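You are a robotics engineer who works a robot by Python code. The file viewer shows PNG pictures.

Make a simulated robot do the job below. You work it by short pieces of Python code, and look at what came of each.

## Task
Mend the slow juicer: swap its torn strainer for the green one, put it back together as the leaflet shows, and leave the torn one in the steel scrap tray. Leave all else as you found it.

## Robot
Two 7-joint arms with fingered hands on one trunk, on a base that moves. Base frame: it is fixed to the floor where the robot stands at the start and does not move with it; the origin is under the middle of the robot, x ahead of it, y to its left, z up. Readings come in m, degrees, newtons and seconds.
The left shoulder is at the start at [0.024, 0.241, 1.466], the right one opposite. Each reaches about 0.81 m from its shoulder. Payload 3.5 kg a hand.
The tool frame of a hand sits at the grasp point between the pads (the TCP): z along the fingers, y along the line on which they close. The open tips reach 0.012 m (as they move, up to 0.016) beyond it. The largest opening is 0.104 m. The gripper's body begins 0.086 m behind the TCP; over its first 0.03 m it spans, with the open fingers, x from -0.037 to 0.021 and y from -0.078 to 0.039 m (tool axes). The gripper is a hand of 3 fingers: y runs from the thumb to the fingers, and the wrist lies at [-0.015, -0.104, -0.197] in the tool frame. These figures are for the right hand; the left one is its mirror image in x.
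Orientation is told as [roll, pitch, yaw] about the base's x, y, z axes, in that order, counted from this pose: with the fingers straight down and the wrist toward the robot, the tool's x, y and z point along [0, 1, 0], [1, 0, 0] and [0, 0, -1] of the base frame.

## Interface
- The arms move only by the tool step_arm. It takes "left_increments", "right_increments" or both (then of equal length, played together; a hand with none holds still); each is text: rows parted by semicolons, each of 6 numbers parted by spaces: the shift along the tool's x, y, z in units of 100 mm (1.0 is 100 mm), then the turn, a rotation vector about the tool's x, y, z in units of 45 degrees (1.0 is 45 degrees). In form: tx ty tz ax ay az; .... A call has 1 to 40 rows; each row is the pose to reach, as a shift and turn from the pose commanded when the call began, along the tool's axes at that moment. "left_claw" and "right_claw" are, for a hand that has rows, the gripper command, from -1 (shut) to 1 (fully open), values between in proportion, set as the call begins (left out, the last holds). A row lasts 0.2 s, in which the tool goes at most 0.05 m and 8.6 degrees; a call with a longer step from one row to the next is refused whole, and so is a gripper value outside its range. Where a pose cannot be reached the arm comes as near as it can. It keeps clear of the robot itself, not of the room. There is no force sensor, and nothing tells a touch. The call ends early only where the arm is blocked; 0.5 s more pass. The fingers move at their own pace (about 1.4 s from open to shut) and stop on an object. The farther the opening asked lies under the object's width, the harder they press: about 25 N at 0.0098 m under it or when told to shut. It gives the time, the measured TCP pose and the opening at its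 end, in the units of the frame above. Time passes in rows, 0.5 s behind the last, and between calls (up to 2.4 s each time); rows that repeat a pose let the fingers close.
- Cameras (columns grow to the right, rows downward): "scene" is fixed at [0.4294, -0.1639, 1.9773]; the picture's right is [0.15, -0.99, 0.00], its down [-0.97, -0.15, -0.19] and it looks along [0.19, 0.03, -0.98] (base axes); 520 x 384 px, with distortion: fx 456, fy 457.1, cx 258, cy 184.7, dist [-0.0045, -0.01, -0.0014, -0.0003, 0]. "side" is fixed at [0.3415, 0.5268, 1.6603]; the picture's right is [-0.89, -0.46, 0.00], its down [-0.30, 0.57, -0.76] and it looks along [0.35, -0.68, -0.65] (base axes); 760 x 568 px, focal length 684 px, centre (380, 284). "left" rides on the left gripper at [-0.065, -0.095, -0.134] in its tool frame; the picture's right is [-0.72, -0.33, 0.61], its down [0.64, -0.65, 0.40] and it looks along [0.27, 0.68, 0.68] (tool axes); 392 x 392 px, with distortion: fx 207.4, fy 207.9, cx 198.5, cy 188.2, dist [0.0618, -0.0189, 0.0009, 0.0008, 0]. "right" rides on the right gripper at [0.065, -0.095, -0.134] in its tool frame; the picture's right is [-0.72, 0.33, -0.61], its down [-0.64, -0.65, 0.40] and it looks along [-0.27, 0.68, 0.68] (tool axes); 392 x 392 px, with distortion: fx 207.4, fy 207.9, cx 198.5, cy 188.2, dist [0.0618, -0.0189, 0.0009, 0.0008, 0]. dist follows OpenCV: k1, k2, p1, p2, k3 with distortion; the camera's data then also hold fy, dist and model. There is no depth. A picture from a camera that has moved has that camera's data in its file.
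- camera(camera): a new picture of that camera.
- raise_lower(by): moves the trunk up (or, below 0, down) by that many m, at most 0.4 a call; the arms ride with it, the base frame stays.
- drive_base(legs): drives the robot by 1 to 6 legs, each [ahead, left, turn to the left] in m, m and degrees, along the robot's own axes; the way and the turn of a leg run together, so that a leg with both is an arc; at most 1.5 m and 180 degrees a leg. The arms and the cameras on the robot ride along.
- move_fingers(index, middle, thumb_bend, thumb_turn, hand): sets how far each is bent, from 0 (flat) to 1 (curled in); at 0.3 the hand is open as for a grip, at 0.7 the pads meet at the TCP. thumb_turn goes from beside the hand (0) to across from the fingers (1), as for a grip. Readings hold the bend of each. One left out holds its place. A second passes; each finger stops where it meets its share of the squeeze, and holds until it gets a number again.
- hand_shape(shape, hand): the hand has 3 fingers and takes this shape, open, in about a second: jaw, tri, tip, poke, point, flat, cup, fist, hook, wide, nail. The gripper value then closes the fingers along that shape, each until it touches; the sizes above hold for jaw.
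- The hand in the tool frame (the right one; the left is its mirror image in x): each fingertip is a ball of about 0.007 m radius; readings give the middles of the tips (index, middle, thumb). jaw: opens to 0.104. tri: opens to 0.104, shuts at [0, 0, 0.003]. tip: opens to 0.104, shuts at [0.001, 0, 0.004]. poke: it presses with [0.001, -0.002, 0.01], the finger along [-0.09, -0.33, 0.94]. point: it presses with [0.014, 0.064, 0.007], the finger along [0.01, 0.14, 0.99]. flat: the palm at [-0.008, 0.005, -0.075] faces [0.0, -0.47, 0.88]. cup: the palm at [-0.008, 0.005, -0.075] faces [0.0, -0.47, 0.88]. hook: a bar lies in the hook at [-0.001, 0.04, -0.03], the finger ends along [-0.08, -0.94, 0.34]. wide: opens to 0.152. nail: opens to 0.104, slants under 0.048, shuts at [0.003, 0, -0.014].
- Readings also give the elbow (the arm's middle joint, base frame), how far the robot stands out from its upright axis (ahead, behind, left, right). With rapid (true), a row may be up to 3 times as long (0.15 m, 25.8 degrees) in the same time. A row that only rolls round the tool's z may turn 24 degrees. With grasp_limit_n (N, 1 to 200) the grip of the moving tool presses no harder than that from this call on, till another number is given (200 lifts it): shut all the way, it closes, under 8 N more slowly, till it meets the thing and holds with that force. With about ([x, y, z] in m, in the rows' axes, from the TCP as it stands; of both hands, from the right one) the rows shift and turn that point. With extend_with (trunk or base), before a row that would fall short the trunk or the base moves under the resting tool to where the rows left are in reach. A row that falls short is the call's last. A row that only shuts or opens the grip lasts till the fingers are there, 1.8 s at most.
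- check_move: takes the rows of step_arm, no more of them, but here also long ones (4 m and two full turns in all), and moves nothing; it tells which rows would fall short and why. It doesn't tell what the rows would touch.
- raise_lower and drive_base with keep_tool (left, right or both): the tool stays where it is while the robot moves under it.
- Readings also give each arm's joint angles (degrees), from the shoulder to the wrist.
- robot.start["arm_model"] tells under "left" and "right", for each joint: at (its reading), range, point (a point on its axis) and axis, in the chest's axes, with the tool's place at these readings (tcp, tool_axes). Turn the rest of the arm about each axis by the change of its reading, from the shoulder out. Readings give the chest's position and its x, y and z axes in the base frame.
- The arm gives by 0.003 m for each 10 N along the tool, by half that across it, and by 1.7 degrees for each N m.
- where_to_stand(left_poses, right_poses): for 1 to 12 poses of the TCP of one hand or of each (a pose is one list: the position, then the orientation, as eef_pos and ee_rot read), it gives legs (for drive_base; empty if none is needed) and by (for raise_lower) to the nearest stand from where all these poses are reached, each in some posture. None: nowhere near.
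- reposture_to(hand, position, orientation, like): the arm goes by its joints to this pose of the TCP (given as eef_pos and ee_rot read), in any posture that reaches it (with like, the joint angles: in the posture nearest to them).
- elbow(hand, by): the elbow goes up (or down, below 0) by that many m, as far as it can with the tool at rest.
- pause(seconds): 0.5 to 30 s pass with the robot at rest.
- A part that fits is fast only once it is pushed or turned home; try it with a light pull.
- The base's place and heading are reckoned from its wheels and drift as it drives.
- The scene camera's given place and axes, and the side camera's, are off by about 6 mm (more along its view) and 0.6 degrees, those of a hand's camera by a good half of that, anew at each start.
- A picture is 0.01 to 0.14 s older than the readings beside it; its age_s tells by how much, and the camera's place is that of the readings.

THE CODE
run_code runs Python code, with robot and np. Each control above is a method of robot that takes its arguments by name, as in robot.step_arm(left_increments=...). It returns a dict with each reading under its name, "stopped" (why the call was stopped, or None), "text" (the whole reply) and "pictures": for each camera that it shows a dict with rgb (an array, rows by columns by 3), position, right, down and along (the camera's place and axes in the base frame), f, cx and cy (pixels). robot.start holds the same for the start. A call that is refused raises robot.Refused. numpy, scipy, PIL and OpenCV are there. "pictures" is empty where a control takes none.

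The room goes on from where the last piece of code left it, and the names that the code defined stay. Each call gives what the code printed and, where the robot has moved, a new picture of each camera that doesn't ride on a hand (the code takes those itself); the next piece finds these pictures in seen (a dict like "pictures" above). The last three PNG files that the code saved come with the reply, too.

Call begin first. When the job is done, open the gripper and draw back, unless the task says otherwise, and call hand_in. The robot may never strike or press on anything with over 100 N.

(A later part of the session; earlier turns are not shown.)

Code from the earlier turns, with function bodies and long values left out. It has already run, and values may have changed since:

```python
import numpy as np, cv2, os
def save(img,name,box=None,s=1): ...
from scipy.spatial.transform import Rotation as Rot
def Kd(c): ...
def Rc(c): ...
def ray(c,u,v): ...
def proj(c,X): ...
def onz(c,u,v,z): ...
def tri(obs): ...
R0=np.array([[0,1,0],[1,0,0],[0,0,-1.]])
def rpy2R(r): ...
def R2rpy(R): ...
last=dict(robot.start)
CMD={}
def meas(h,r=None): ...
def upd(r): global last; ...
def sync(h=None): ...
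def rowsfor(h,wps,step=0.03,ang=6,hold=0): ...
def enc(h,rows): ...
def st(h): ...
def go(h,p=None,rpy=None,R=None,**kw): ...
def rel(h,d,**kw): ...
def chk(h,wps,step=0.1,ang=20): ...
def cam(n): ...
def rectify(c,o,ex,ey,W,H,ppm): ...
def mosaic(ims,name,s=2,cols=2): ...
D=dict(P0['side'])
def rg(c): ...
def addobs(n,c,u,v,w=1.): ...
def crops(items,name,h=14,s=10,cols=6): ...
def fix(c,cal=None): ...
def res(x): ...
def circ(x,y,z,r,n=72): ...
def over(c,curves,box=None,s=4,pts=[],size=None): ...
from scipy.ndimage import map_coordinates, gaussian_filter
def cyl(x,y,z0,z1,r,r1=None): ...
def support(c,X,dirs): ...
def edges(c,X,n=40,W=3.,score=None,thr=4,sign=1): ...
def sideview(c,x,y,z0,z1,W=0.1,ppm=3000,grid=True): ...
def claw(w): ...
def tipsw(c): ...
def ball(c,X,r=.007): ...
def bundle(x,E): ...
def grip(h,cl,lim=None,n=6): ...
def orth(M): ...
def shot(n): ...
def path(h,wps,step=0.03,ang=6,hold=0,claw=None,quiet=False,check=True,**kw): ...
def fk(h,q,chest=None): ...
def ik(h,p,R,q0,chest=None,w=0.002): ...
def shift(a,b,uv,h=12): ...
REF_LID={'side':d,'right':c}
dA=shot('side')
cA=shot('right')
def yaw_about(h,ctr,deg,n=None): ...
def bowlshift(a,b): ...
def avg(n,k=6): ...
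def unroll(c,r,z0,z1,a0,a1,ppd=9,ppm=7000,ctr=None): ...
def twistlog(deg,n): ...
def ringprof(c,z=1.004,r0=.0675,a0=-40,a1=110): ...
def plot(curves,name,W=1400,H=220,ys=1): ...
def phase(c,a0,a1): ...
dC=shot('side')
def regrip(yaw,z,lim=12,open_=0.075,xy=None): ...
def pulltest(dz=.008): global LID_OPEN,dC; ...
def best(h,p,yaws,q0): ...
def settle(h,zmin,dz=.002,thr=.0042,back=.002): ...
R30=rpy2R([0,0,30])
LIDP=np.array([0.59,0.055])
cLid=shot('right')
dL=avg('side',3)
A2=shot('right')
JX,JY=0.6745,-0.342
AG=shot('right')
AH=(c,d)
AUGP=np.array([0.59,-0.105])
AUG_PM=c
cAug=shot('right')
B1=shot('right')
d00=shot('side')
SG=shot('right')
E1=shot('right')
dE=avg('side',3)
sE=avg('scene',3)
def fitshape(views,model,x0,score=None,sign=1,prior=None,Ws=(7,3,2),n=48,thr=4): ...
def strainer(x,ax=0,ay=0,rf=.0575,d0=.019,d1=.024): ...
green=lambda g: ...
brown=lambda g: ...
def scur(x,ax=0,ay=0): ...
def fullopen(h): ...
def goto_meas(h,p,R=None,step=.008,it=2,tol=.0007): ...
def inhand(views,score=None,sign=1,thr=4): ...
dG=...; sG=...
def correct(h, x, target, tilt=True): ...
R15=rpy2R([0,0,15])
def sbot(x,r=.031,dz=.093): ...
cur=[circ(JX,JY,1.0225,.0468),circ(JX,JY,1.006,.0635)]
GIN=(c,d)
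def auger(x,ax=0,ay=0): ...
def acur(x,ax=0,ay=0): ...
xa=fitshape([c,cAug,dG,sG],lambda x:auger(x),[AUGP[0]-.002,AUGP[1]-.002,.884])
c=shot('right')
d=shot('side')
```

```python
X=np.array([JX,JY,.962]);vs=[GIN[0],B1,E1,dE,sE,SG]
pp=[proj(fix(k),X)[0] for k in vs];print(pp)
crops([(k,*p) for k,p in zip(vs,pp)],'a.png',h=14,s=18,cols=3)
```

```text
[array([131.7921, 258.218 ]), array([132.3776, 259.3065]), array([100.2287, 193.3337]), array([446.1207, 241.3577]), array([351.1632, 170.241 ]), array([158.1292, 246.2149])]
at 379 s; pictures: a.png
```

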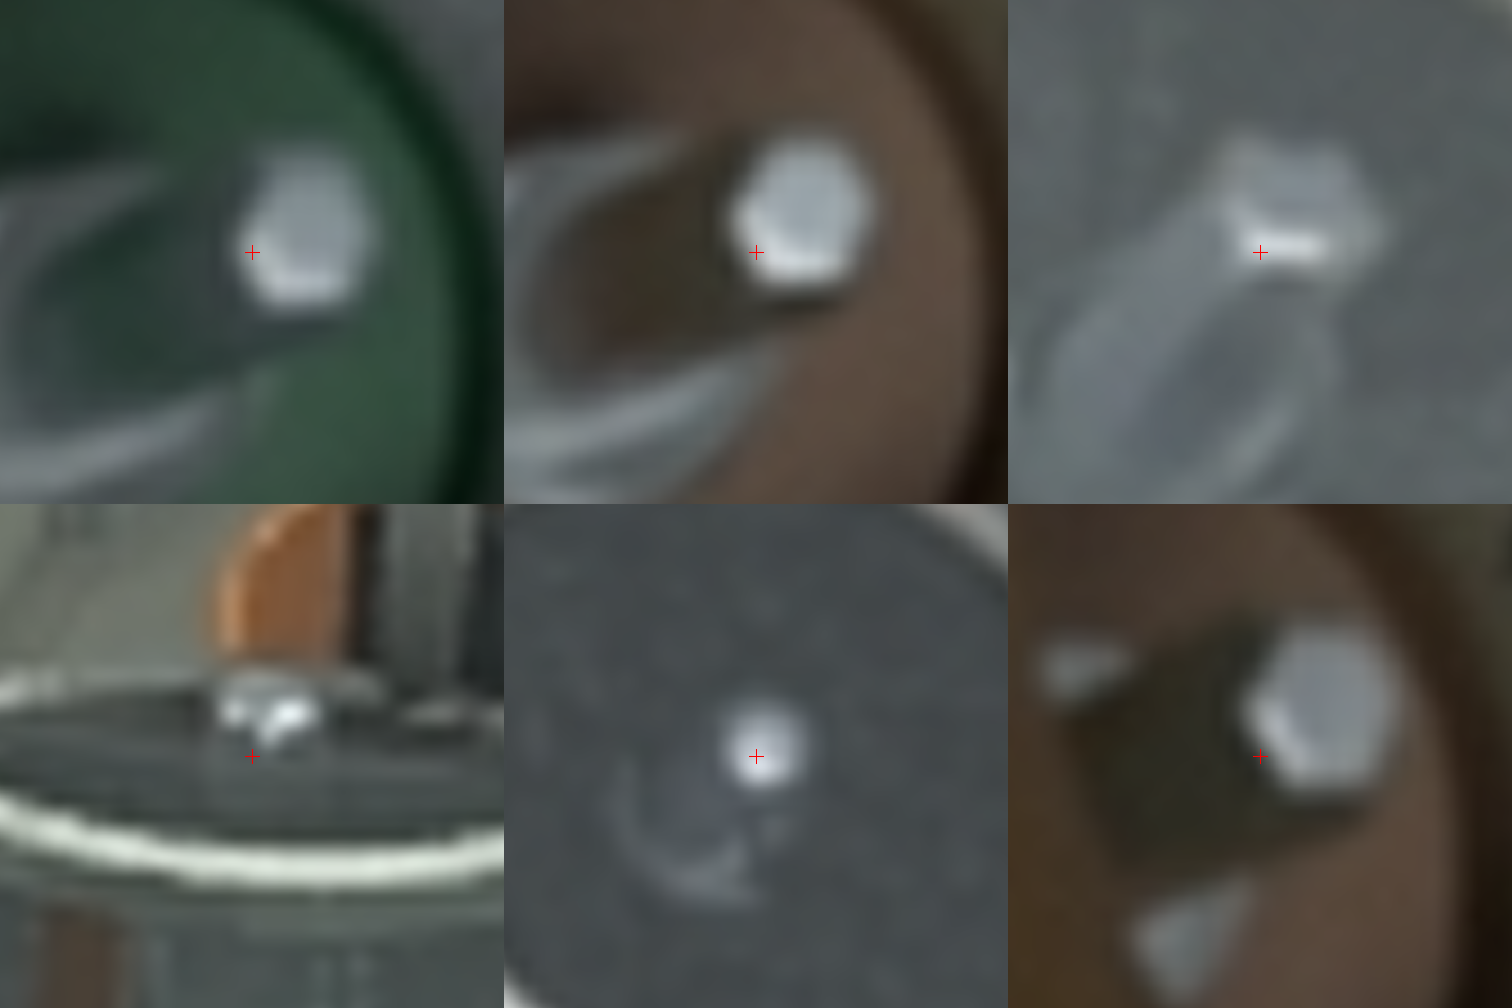

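```python
cc=[(308,228),(803-504,210),(1297-1008,207),(268,702-504),(765-504,742-504),(1328-1008,708-504)]
SHAFT,e=tri([(fix(k),p[0]+(a-252)/18,p[1]+(b-252)/18) for k,p,(a,b) in zip(vs,pp,cc)]);print(SHAFT,e)
c=shot('right');d=shot('side')
cur=[circ(*SHAFT[:2],1.039+.1145,.016),circ(*SHAFT[:2],.9965+.1145,.038),circ(*SHAFT[:2],.94+.1145,.0255)]
mosaic([over(k,cur,size=780) for k in (c,d)],'a.png',1,2)
```

```text
[ 0.6749 -0.3418  0.9693] [0.0007, 0.0009, 0.0004, 0.0016, 0.0002, 0.0006]
at 379 s; pictures: a.png
```

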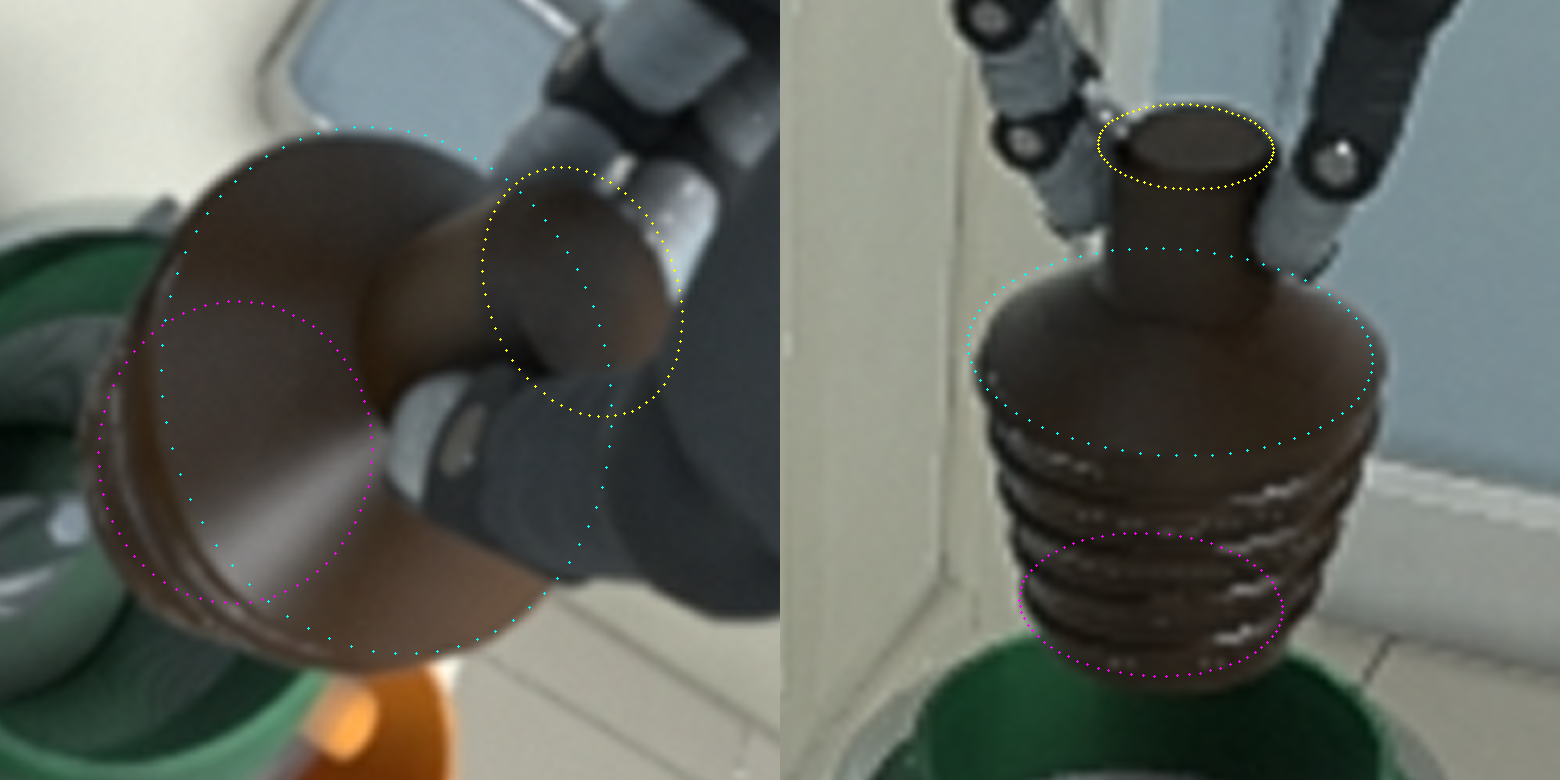

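```python
tgt=c['tool'][0][:2]+[.002,-.0005]
go('right',[CMD['right'][0][0]+.002,CMD['right'][0][1]-.0005,1.075],step=.008,hold=2)
c=goto_meas('right',[*tgt,1.067],step=.004)
dpre=shot('side')
ok=settle('right',1.024,dz=.003,thr=.005,back=.003);print(ok)
c=shot('right');d=shot('side');print(bowlshift(dpre,d),c['tool'][0],AG['tool'][0])
cur=[circ(JX,JY,1.0225,.0468),circ(JX,JY,1.039,.016)]
mosaic([over(k,cur,size=780) for k in (c,d)],'a.png',1,2)
```

```text
right t 381.2 pos [0.6775, -0.3417, 1.0761] rot [0.0, 0.0, -0.1] w 0.0237 bend [0.62, 0.62, 0.59, 1.0] q [60.5, 56.5, -66.0, 118.3, 41.8, -75.4, 60.1]
   err mm [ 1.  -1.   1.1] deg [ 0.   0.  -0.1] elbow [0.3981, -0.5754, 1.2603]
at [ 0.6773 -0.3405  1.0672] err [0.7 0.1 0.2] [0.0, 0.0, -0.1]
  cmd 1.0634 meas 1.0640 0.0236 [0.0, 0.0, -0.1]
  cmd 1.0604 meas 1.0607 0.0236 [0.0, 0.0, -0.1]
  cmd 1.0574 meas 1.0585 0.0236 [0.0, 0.0, -0.1]
  cmd 1.0544 meas 1.0561 0.0237 [0.0, 0.0, -0.1]
  cmd 1.0514 meas 1.0527 0.0244 [0.0, 0.0, -0.1]
  cmd 1.0484 meas 1.0495 0.0244 [0.0, -0.1, -0.1]
  cmd 1.0454 meas 1.0471 0.0244 [0.0, -0.1, -0.1]
  cmd 1.0424 meas 1.0430 0.0244 [0.0, 0.0, -0.1]
  cmd 1.0394 meas 1.0399 0.0244 [0.0, 0.0, -0.1]
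  cmd 1.0364 meas 1.0372 0.0244 [0.0, -0.1, -0.1]
  cmd 1.0334 meas 1.0342 0.0245 [0.0, -0.1, -0.1]
  cmd 1.0304 meas 1.0318 0.0245 [0.0, -0.1, -0.1]
  cmd 1.0274 meas 1.0315 0.0248 [-0.1, -0.2, -0.1]
  cmd 1.0244 meas 1.0309 0.025 [0.0, -0.3, -0.1]
True
{'spout': array([-0.01, -0.05], dtype=float32), 'fork': array([0., 0.], dtype=float32), 'ring': array([ 0.08, -0.09], dtype=float32), 'text': array([ 0.02, -0.  ], dtype=float32), 'wiper': array([0., 0.], dtype=float32), 'plate': array([ 0.03, -0.02], dtype=float32)} [ 0.6753 -0.3399  1.0312] [ 0.6752 -0.3401  1.0315]
at 391 s; pictures: scene, side, a.png
```

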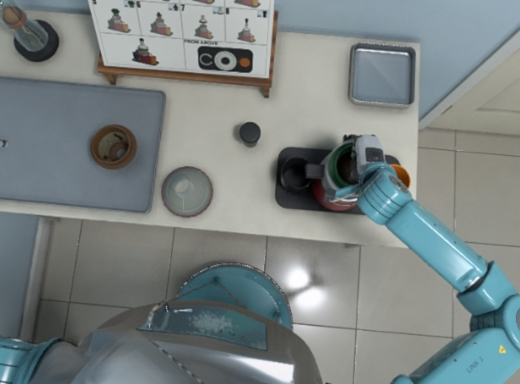

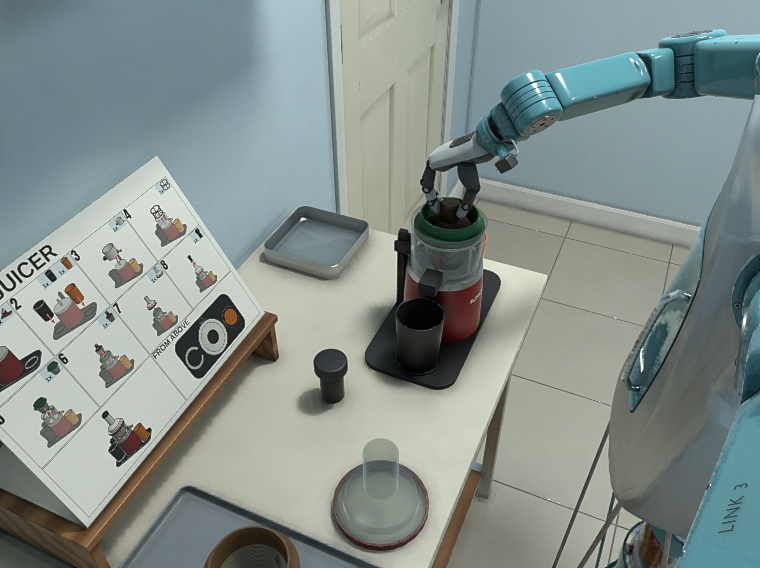

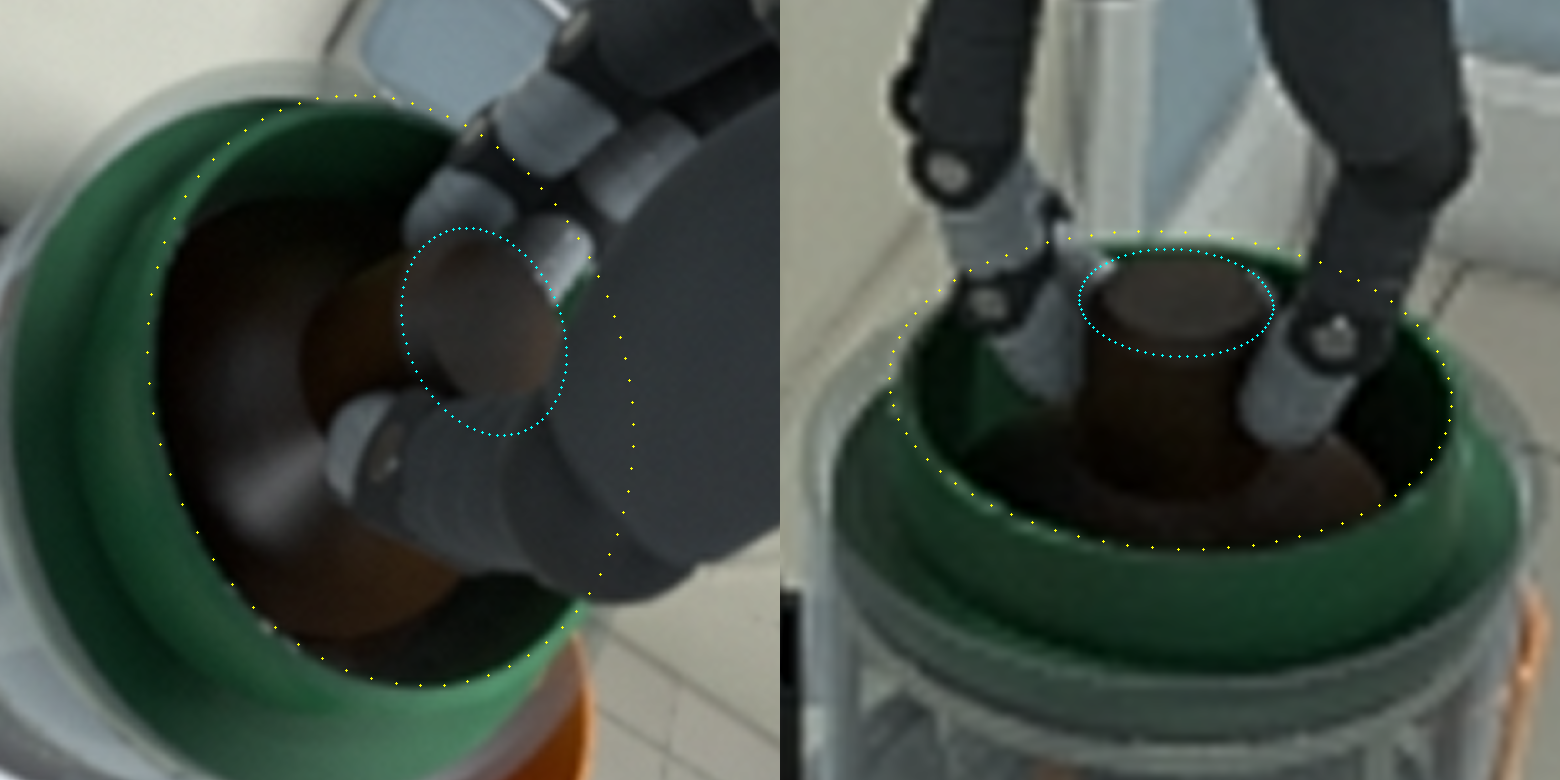

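```python
rel('right',[0,0,.002],quiet=True,check=False)
grip('right',claw(.05),n=4)
go('right',[JX,JY+.0015,1.085],step=.01,hold=2,quiet=True)
c=shot('right');d=shot('side');print('knob',shift(dL,d,(450,204),6),bowlshift(dL,d))
mosaic([over(k,cur,size=700) for k in (A2,c,dL,d)],'a.png',1,2)
dAug=d
path('right',[([.64,-.2,1.11],R15),([*LIDP,1.05],R30),([*LIDP,.935],R30)],hold=2,claw=claw(.078),step=.025)
c=shot('right')
def lid(x,ax=0,ay=0,r=.0678,h=.0095,H=.1215):
    Q=Rot.from_euler('xy',[ax,ay]).as_matrix()
    return np.vstack([circ(0,0,0,r),circ(0,0,h,r)])@Q.T+np.array(x[:3])
def lcur(x,ax=0,ay=0):
    Q=Rot.from_euler('xy',[ax,ay]).as_matrix();P=lid(x,ax,ay);return [P[:72],P[72:],circ(0,0,.1215,.024)@Q.T+np.array(x[:3])]
red=lambda g: g[...,0]-g[...,1]
xl=fitshape([c,cLid,dG,sG],lambda x:lid(x),[.592,.05,.785],score=red,sign=-1,thr=1,Ws=(6,3,2))
mosaic([over(k,lcur(xl),size=520) for k in (c,dG,sG)],'b.png',1,3)
```

```text
right t 393.5 pos [0.6745, -0.3393, 1.0303] rot [-0.1, 0.0, -0.1] w 0.05 bend [0.5, 0.51, 0.52, 1.0] q [57.0, 55.6, -69.9, 115.6, 36.0, -70.2, 62.5]
   err mm [-1.4  0.5  0.9] deg [-0.1  0.  -0.1] elbow [0.3953, -0.5687, 1.2413]
   tips [[0.0061, 0.0323, 0.0042], [-0.0113, 0.0319, 0.0037], [0.0005, -0.035, 0.0027]]
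knob [0.54 0.5 ] {'spout': array([0.28, 0.32], dtype=float32), 'fork': array([0.26, 0.15], dtype=float32), 'ring': array([-0.14,  0.69], dtype=float32), 'text': array([-0.  , -0.03], dtype=float32), 'wiper': array([-0.  , -0.03], dtype=float32), 'plate': array([-0.09, -0.01], dtype=float32)}
right t 400.2 pos [0.5912, 0.0556, 0.9362] rot [0.3, 0.1, 30.2] w 0.0783 bend [0.4, 0.4, 0.4, 0.99] q [57.4, -4.5, -93.2, 81.4, 21.9, -67.2, 66.5]
   err mm [1.2 0.6 1.2] deg [0.2 0.2 0.2] elbow [0.4775, -0.285, 1.1738]
fit [0.594  0.0503 0.7869] n [37, 37, 41, 43] med 0.32
at 400 s; pictures: scene, side, a.png, b.png
```

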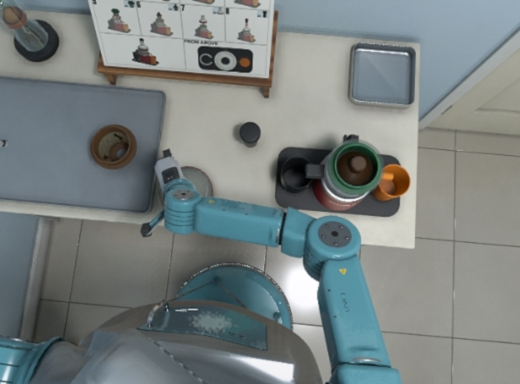

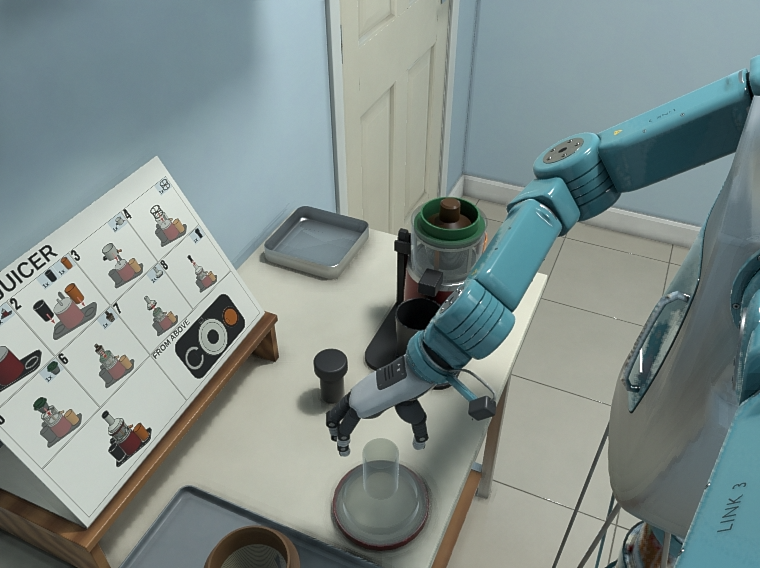

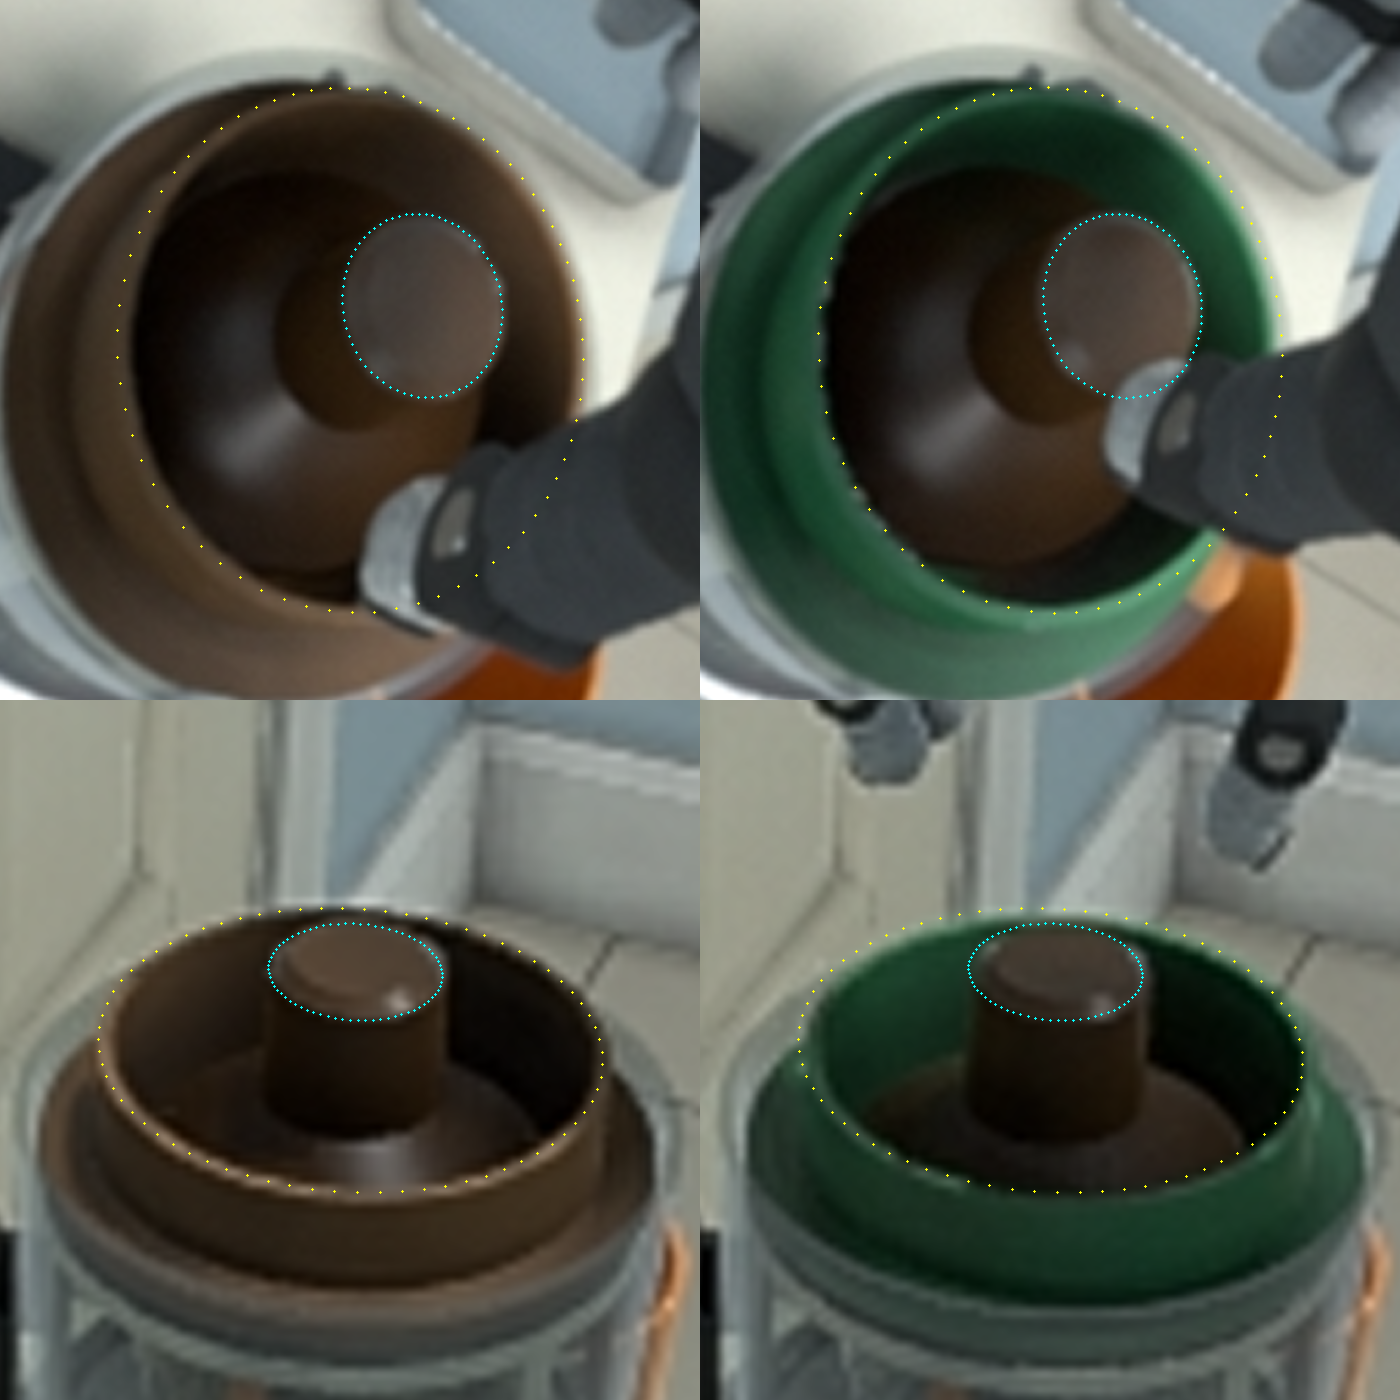

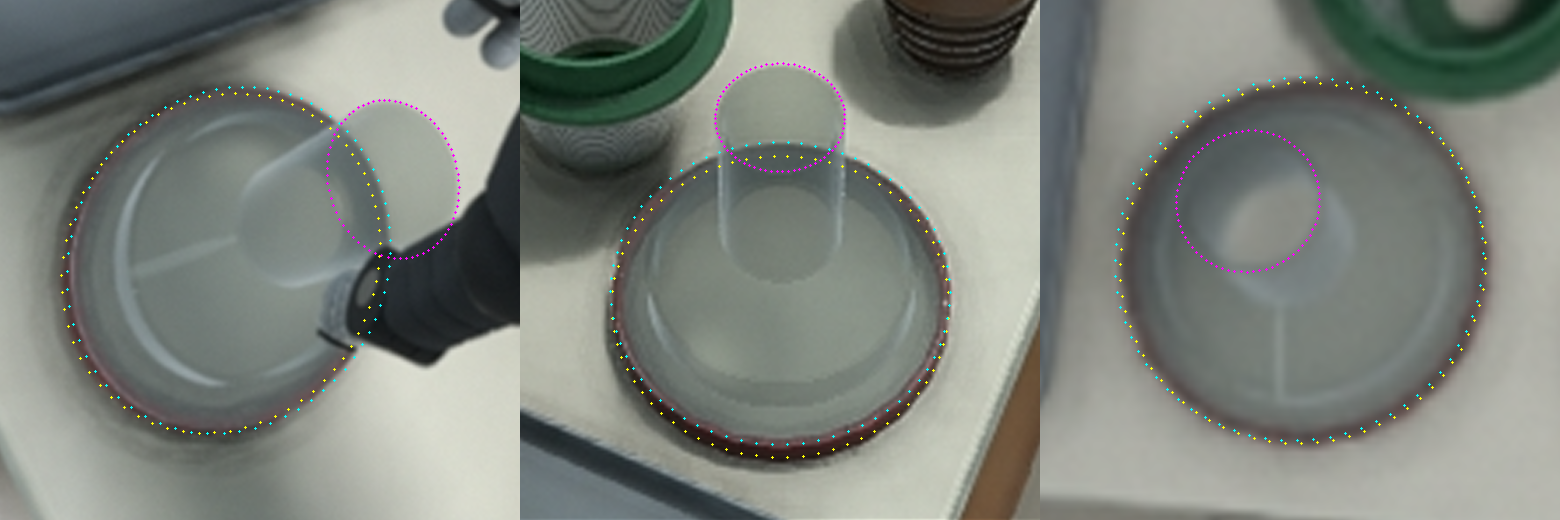

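```python
off=R30@np.array([.0018,0,0])
c=goto_meas('right',[xl[0]+off[0],xl[1]+off[1],.8905])
grip('right',-1,15)
rel('right',[0,0,.03],step=.006,quiet=True)
path('right',[([*LIDP,1.06],R30),([0.61,-0.08,1.15],R30),([0.66,-0.25,1.19],R30),([JX+off[0],JY+off[1],1.18],R30)],step=.02,hold=3)
c=shot('right');d=shot('side')
def lidhand(views,dz=.104):
    p=views[0]['tool'][0]
    x=fitshape(views,lambda x:lid(x,x[3],x[4]),[p[0],p[1],p[2]-dz,0,0],score=red,sign=-1,thr=1,Ws=(7,3,2),n=72)
    top=Rot.from_euler('xy',x[3:5]).as_matrix()@[0,0,dz]+x[:3]
    print('  offset mm',((x[:3]-p)*1000).round(1),'tilt deg',np.degrees(x[3:]).round(1),'at grip',((top-p)*1000).round(1));return x
x=lidhand([c,d])
mosaic([over(k,lcur(x,*x[3:]),size=780) for k in (c,d)],'a.png',1,2)
```

```text
at [0.5934 0.0527 0.8897] err [ 0.3  0.8 -0.8] [0.3, 0.1, 30.2]
right t 405.5 pos [0.5938, 0.0522, 0.8901] rot [0.3, 0.0, 30.2] w 0.0386 bend [0.56, 0.55, 0.54, 1.0] q [51.2, -5.3, -92.2, 73.8, 16.6, -61.2, 64.0]
   err mm [ 0.7 -0.   0.4] deg [0.3 0.2 0.2] elbow [0.4586, -0.2814, 1.1483]
   tips [[0.0057, 0.025, 0.003], [-0.0113, 0.0269, 0.0045], [0.0004, -0.0301, 0.0033]]
right t 413.9 pos [0.6746, -0.3409, 1.1807] rot [0.3, 0.1, 30.2] w 0.0385 bend [0.56, 0.55, 0.55, 1.0] q [72.7, 61.3, -59.1, 113.4, 74.9, -70.9, 19.2]
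   err mm [ 1.  -0.5  0.7] deg [0.2 0.2 0.2] elbow [0.3938, -0.5899, 1.3041]
fit [ 0.6738 -0.3423  1.0741 -0.0018  0.001 ] n [53, 70] med 0.2
  offset mm [  -0.4   -1.7 -107.1] tilt deg [-0.1  0.1] at grip [-0.3 -1.5 -3.1]
at 414 s; pictures: scene, side, a.png
```

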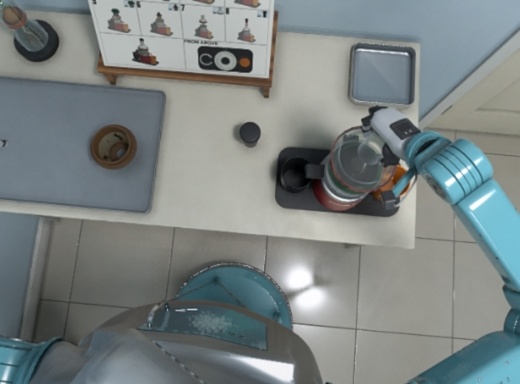

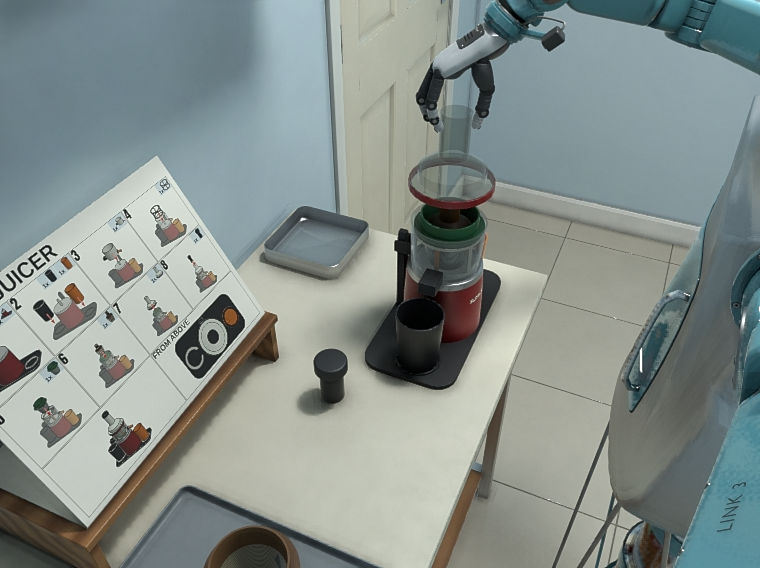

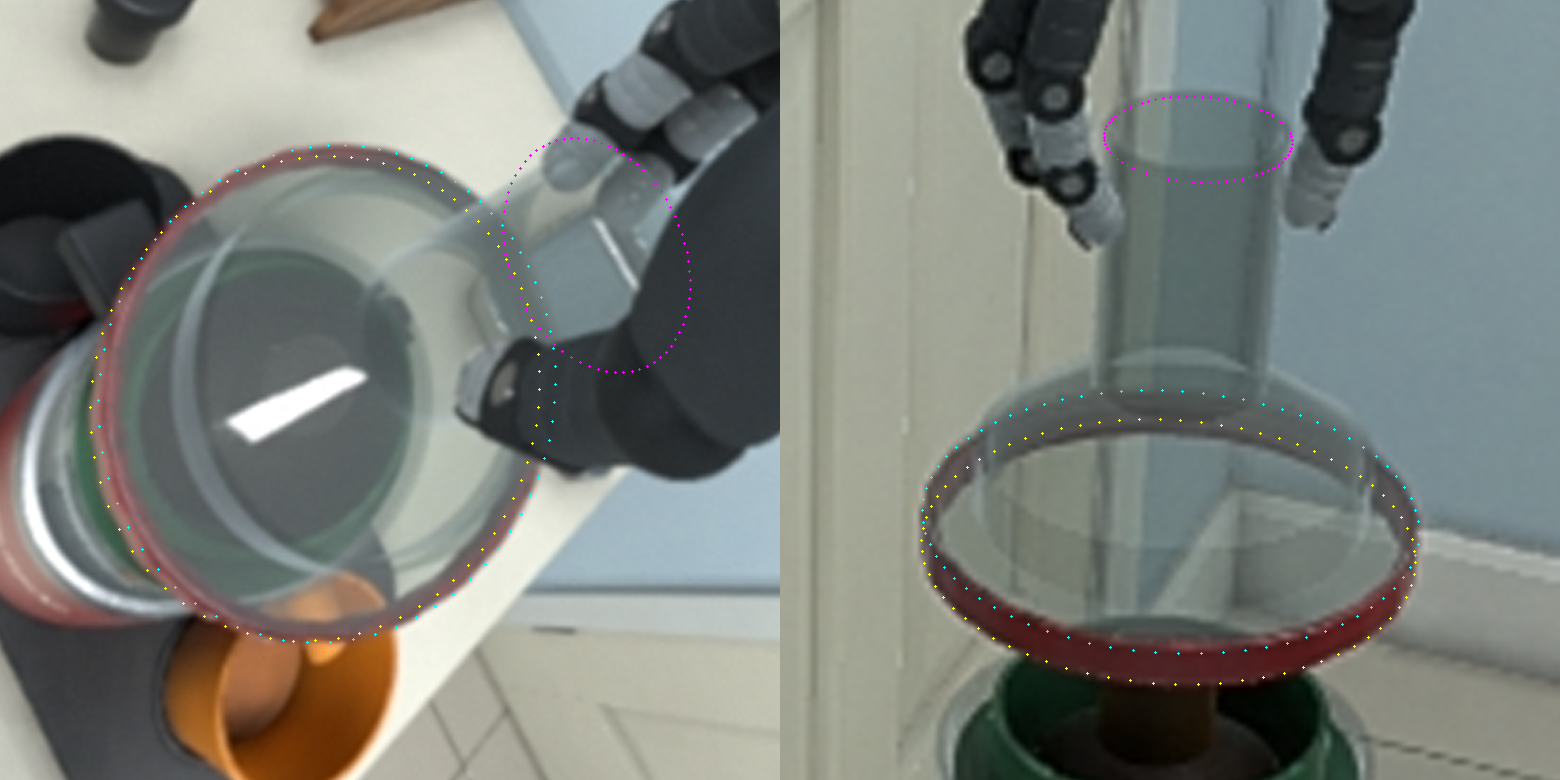

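```python
def lidfit(views,z=.998):
    return fitshape(views,lambda x:lid(x,x[3],x[4]),[JX,JY,z,0,0],score=red,sign=-1,thr=1,Ws=(4,2.5,2),n=72)
print('shut:');xs0=lidfit([REF_LID['right'],REF_LID['side']]);xs1=lidfit([cA,dA])
CT=[.6742,-.3418]
p,R=correct('right',x,[*CT,1.074]);go('right',p,R=R,quiet=True,check=False)
path('right',yaw_about('right',CT,45,n=9),hold=1,quiet=True)
rel('right',[0,0,-.057],step=.007,hold=2)
c=shot('right');d=shot('side');x=lidhand([c,d],.107)
mosaic([over(k,lcur(x,*x[3:])+[circ(*CT,1.006,.0635)],size=780) for k in (c,d)],'a.png',1,2)
```

```text
shut:
fit [ 0.6742 -0.3416  0.9973 -0.0331 -0.0093] n [47, 61] med 0.3
fit [ 0.6735 -0.3404  0.9978 -0.0264  0.0016] n [41, 60] med 0.28
right t 418.8 pos [0.6735, -0.3414, 1.125] rot [0.0, -0.3, 75.1] w 0.0377 bend [0.56, 0.55, 0.55, 1.0] q [66.5, 54.9, -57.7, 92.9, 101.1, -73.4, -44.0]
   err mm [ 0.7 -0.6  2.1] deg [ 0.2 -0.1  0.1] elbow [0.4145, -0.5688, 1.2746]
fit [ 0.6753 -0.3438  1.0161 -0.0196  0.0046] n [51, 61] med 0.24
  offset mm [   2.8   -2.1 -108.7] tilt deg [-1.1  0.3] at grip [ 3.3 -0.  -1.7]
at 419 s; pictures: scene, side, a.png
```

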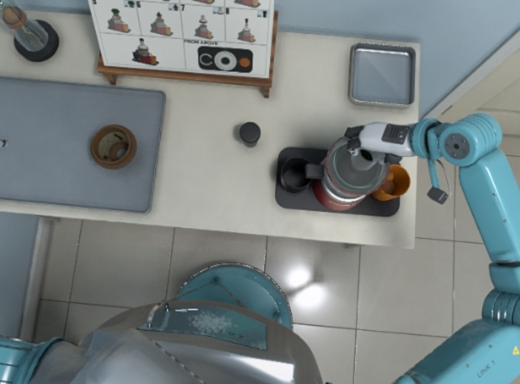

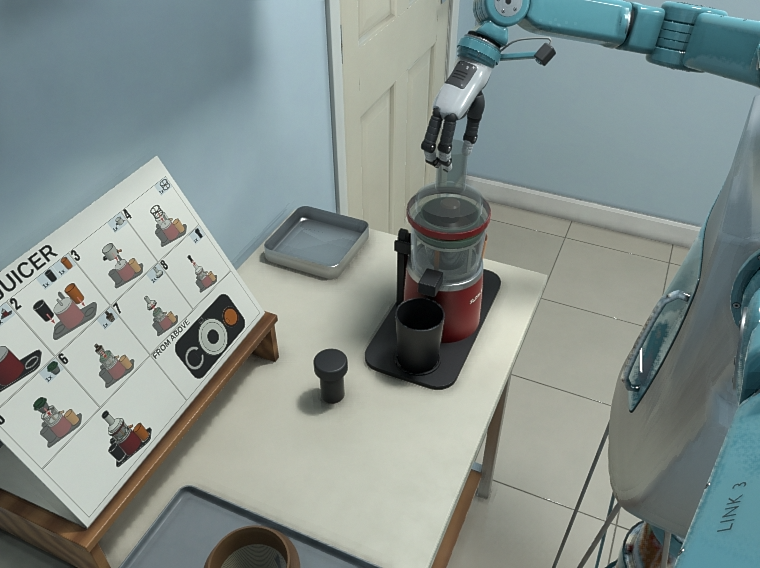

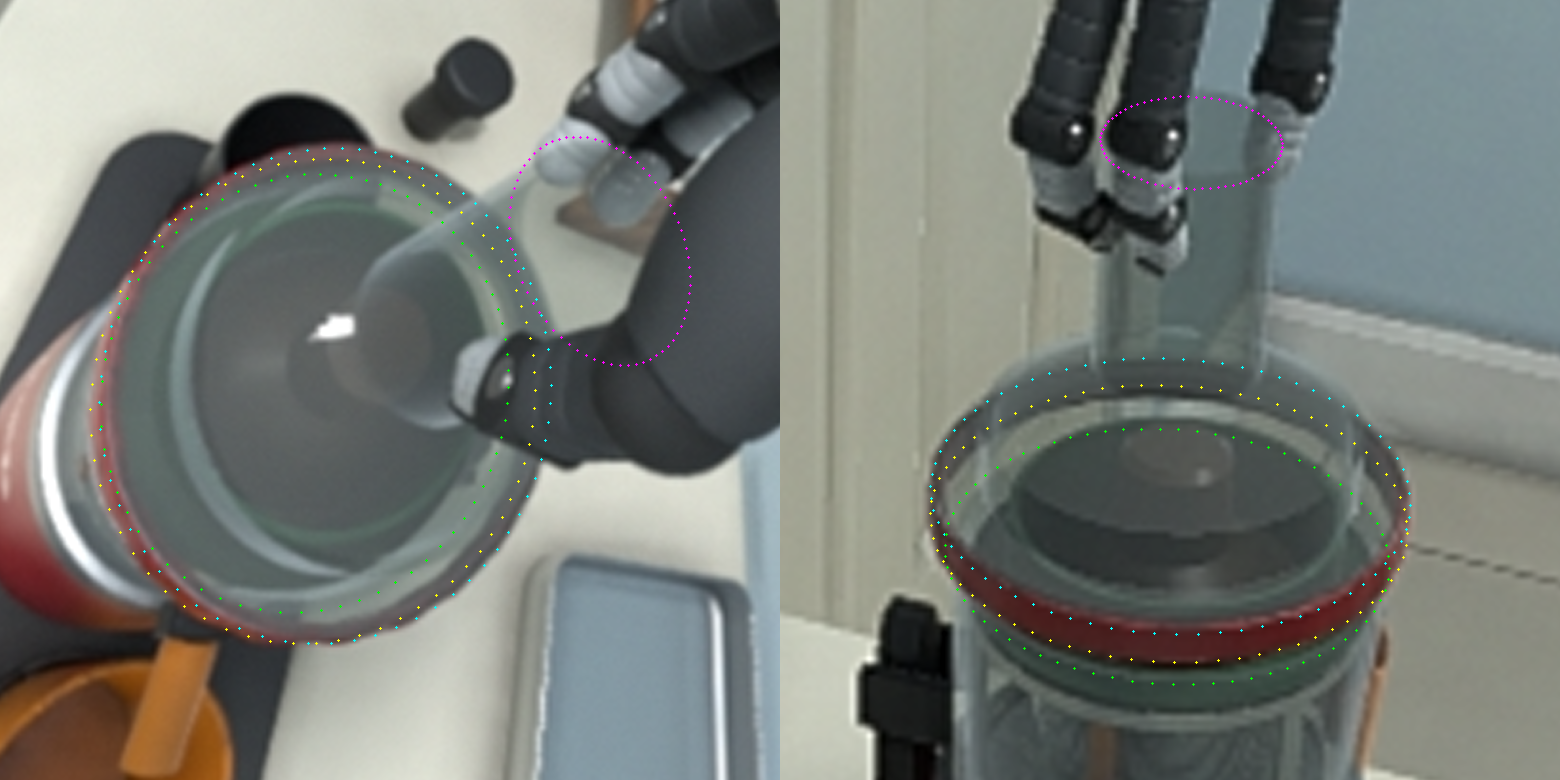

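```python
dpre=d
rel('right',[-.0007,.0013,-.004],quiet=True,check=False,hold=1)
ok=settle('right',1.099,dz=.002,thr=.0048,back=.001);print(ok)
c=shot('right');d=shot('side');x=lidhand([c,d],.107);print(bowlshift(dpre,d))
mosaic([over(k,[],box=(385,180,505,330),s=6.5) for k in (dC,d)],'a.png',1,2)
```

```text
cmd 1.1169 meas 1.1184 0.0377 [0.1, -0.3, 75.1]
  cmd 1.1149 meas 1.1163 0.0377 [0.1, -0.3, 75.1]
  cmd 1.1129 meas 1.1148 0.0377 [0.0, -0.2, 75.1]
  cmd 1.1109 meas 1.1122 0.0377 [0.1, -0.2, 75.1]
  cmd 1.1089 meas 1.1097 0.0377 [0.1, -0.2, 75.1]
  cmd 1.1069 meas 1.1075 0.0378 [0.0, -0.3, 75.1]
  cmd 1.1049 meas 1.1074 0.0377 [0.0, -0.3, 75.1]
  cmd 1.1029 meas 1.1070 0.0378 [-0.1, -0.3, 75.1]
  cmd 1.1009 meas 1.1061 0.0378 [-0.2, -0.4, 75.0]
True
fit [ 0.6747 -0.3419  1.0021 -0.0484 -0.0024] n [52, 51] med 0.28
  offset mm [   2.1   -3.3 -104.1] tilt deg [-2.8 -0.1] at grip [1.8 1.9 2.8]
{'spout': array([-1.16, -0.67], dtype=float32), 'fork': array([-0.71, -0.2 ], dtype=float32), 'ring': array([ -0.89, -12.78], dtype=float32), 'text': array([-0.02,  0.  ], dtype=float32), 'wiper': array([-1.1 ,  0.12], dtype=float32), 'plate': array([-0.02,  0.01], dtype=float32)}
at 425 s; pictures: scene, side, a.png
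```

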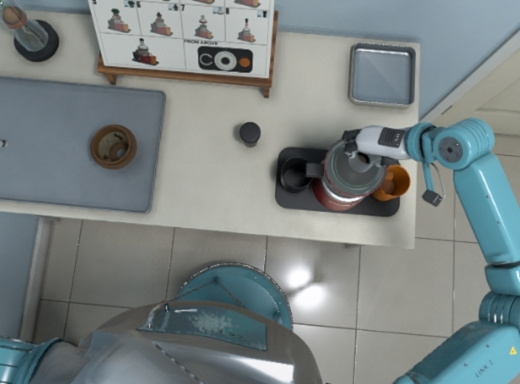

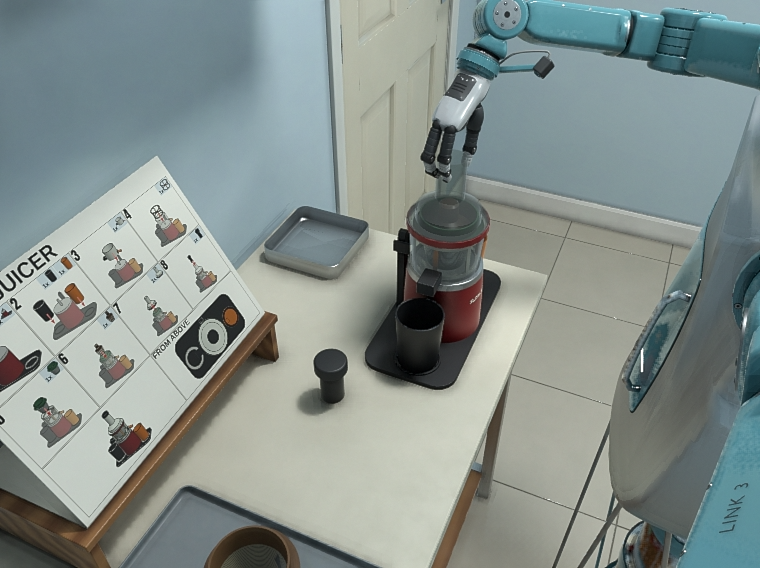

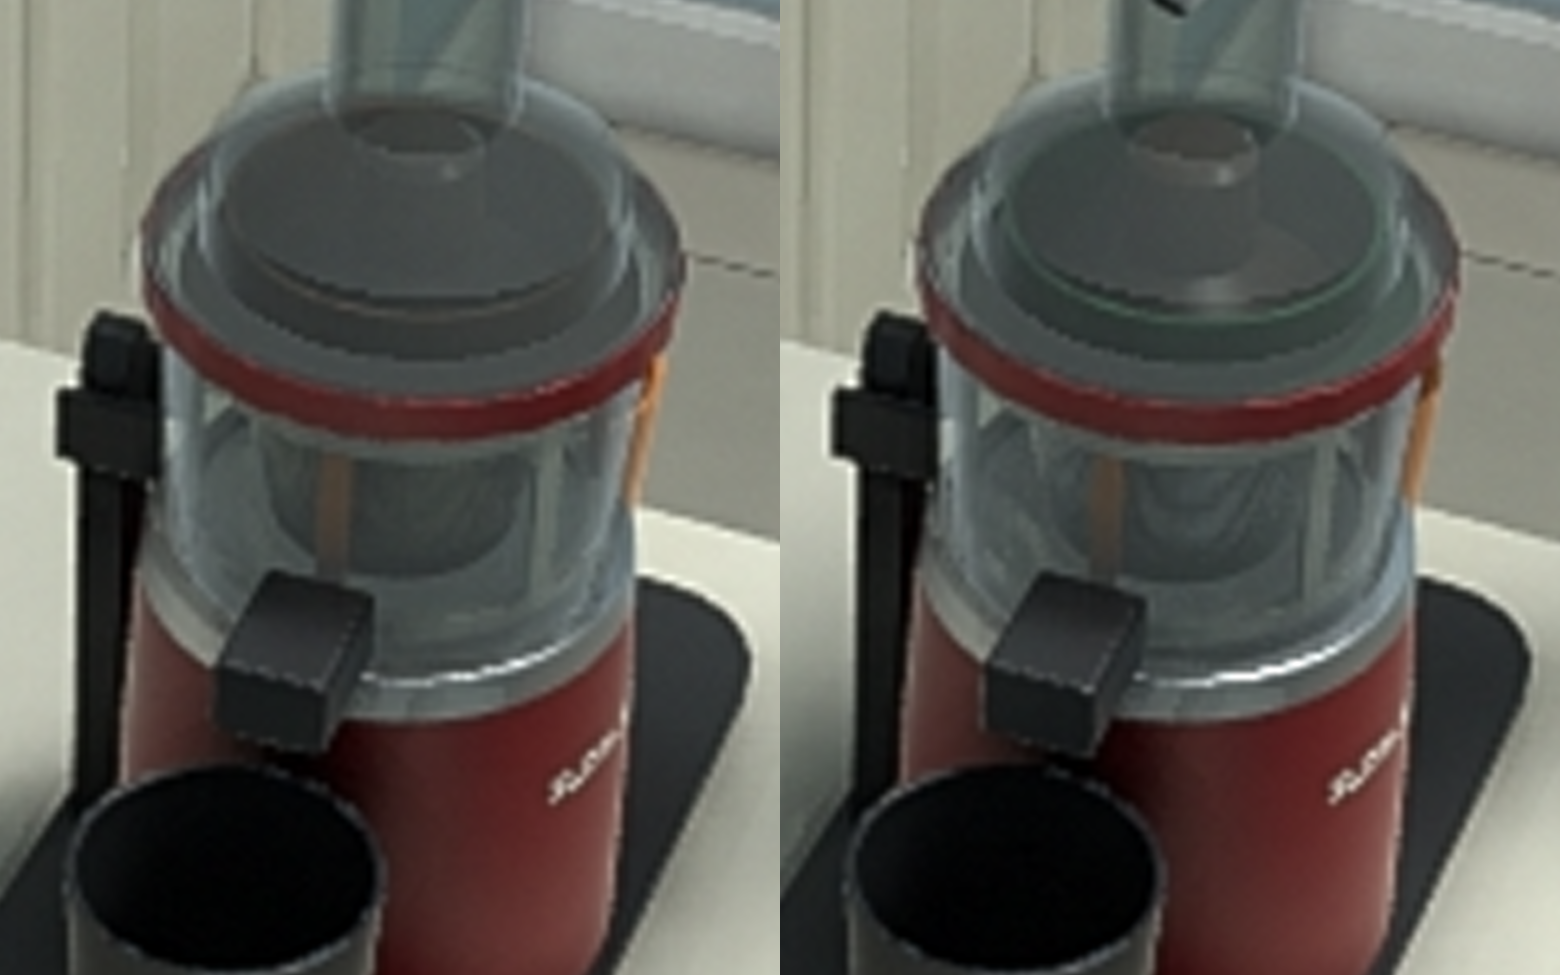

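```python
def ringz(d):
    cf=fix(d);g=d['rgb'].astype(float);sc=(g[...,0]-g[...,1]);out=[]
    zz=np.arange(.990,1.008,.0001)
    for a in np.radians(np.arange(66,156,3)):
        p=proj(cf,np.c_[np.full(len(zz),.674+.0675*np.cos(a)),np.full(len(zz),-.3415+.0675*np.sin(a)),zz])
        pr=map_coordinates(g[...,1],[p[:,1],p[:,0]],order=3);gr=-np.gradient(gaussian_filter(pr,6,mode='nearest'));i=np.argmax(gr)
        w=np.clip(gr-gr[i]*.6,0,None);out.append((w*zz).sum()/w.sum())
    return round(float(np.median(out))*1000,2)
print('start',ringz(D),ringz(REF_LID['side']),ringz(dA),'free',ringz(dC),'now',ringz(d))
SCREWED=0
def screw(deg,n,dzdeg=.022e-3):
    global SCREWED
    for k in range(n):
        w=yaw_about('right',CT,-deg,n=int(np.ceil(deg/2.5)))
        path('right',[(p-[0,0,dzdeg*deg*(i+1)/len(w)],R) for i,(p,R) in enumerate(w)],hold=2,quiet=True);SCREWED+=deg
        d=shot('side');b=bowlshift(dA,d);y=R2rpy(CMD['right'][1])[2];c=shot('right')
        ph=phase(c,-70,-50) if y>58 else phase(c,y+6,min(y+40,70 if y<35 else y+30))
        print(SCREWED,'yaw %.1f err %.1f'%(y,last['right_ee_rot'][2]-y),'ez %.1f'%((c['tool'][0][2]-CMD['right'][0][2])*1e3),'ring',ringz(d),'ph',[float(v) for v in ph],'thumb',last['right_fingertips'][2],last['right_width'],'spout',b['spout'],'plate',b['plate'])
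    return d
rel('right',[0,0,.001],quiet=True,check=False)
d=screw(10,8)
mosaic([over(k,[],box=(385,180,505,330),s=6.5) for k in (dA,d)],'a.png',1,2)
```

```text
start 995.05 995.01 994.84 free 1000.11 now 998.98
10 yaw 65.0 err 0.2 ez 3.9 ring 998.84 ph [7.5, 0.37, 0.06] thumb [-0.0015, -0.0302, 0.0024] 0.0388 spout [-1.04 -0.79] plate [0.01 0.01]
20 yaw 55.0 err 0.1 ez 3.7 ring 998.69 ph [5.7, 0.18, 0.04] thumb [-0.0015, -0.0302, 0.0024] 0.0393 spout [-1.07 -0.76] plate [0.02 0.04]
30 yaw 45.0 err 0.4 ez 4.2 ring 998.57 ph [10.2, 0.15, 0.04] thumb [0.0007, -0.0302, 0.0024] 0.0394 spout [-1.06 -0.79] plate [0.03 0.01]
40 yaw 35.0 err 0.1 ez 4.1 ring 998.44 ph [0.3, 0.11, 0.04] thumb [0.0016, -0.0305, 0.0034] 0.0394 spout [-1.14 -0.82] plate [0.04 0.03]
50 yaw 25.0 err 0.3 ez 4.3 ring 998.2 ph [5.8, 0.13, 0.05] thumb [0.0004, -0.0298, 0.0029] 0.0394 spout [-1.19 -0.88] plate [0.01 0.01]
60 yaw 15.0 err 0.0 ez 3.6 ring 998.39 ph [11.3, 0.18, 0.04] thumb [0.0002, -0.0286, 0.0032] 0.0394 spout [-1.35 -1.16] plate [ 0.02 -0.01]
70 yaw 5.0 err 0.1 ez 4.0 ring 998.24 ph [1.4, 0.2, 0.04] thumb [0.0002, -0.0286, 0.0032] 0.0394 spout [-1.27 -1.01] plate [-0.01  0.  ]
80 yaw -5.0 err 0.2 ez 3.2 ring 998.2 ph [6.3, 0.16, 0.07] thumb [-0.0003, -0.03, 0.0028] 0.04 spout [-0.79 -0.62] plate [ 0.01 -0.  ]
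at 436 s; pictures: scene, side, a.png
```

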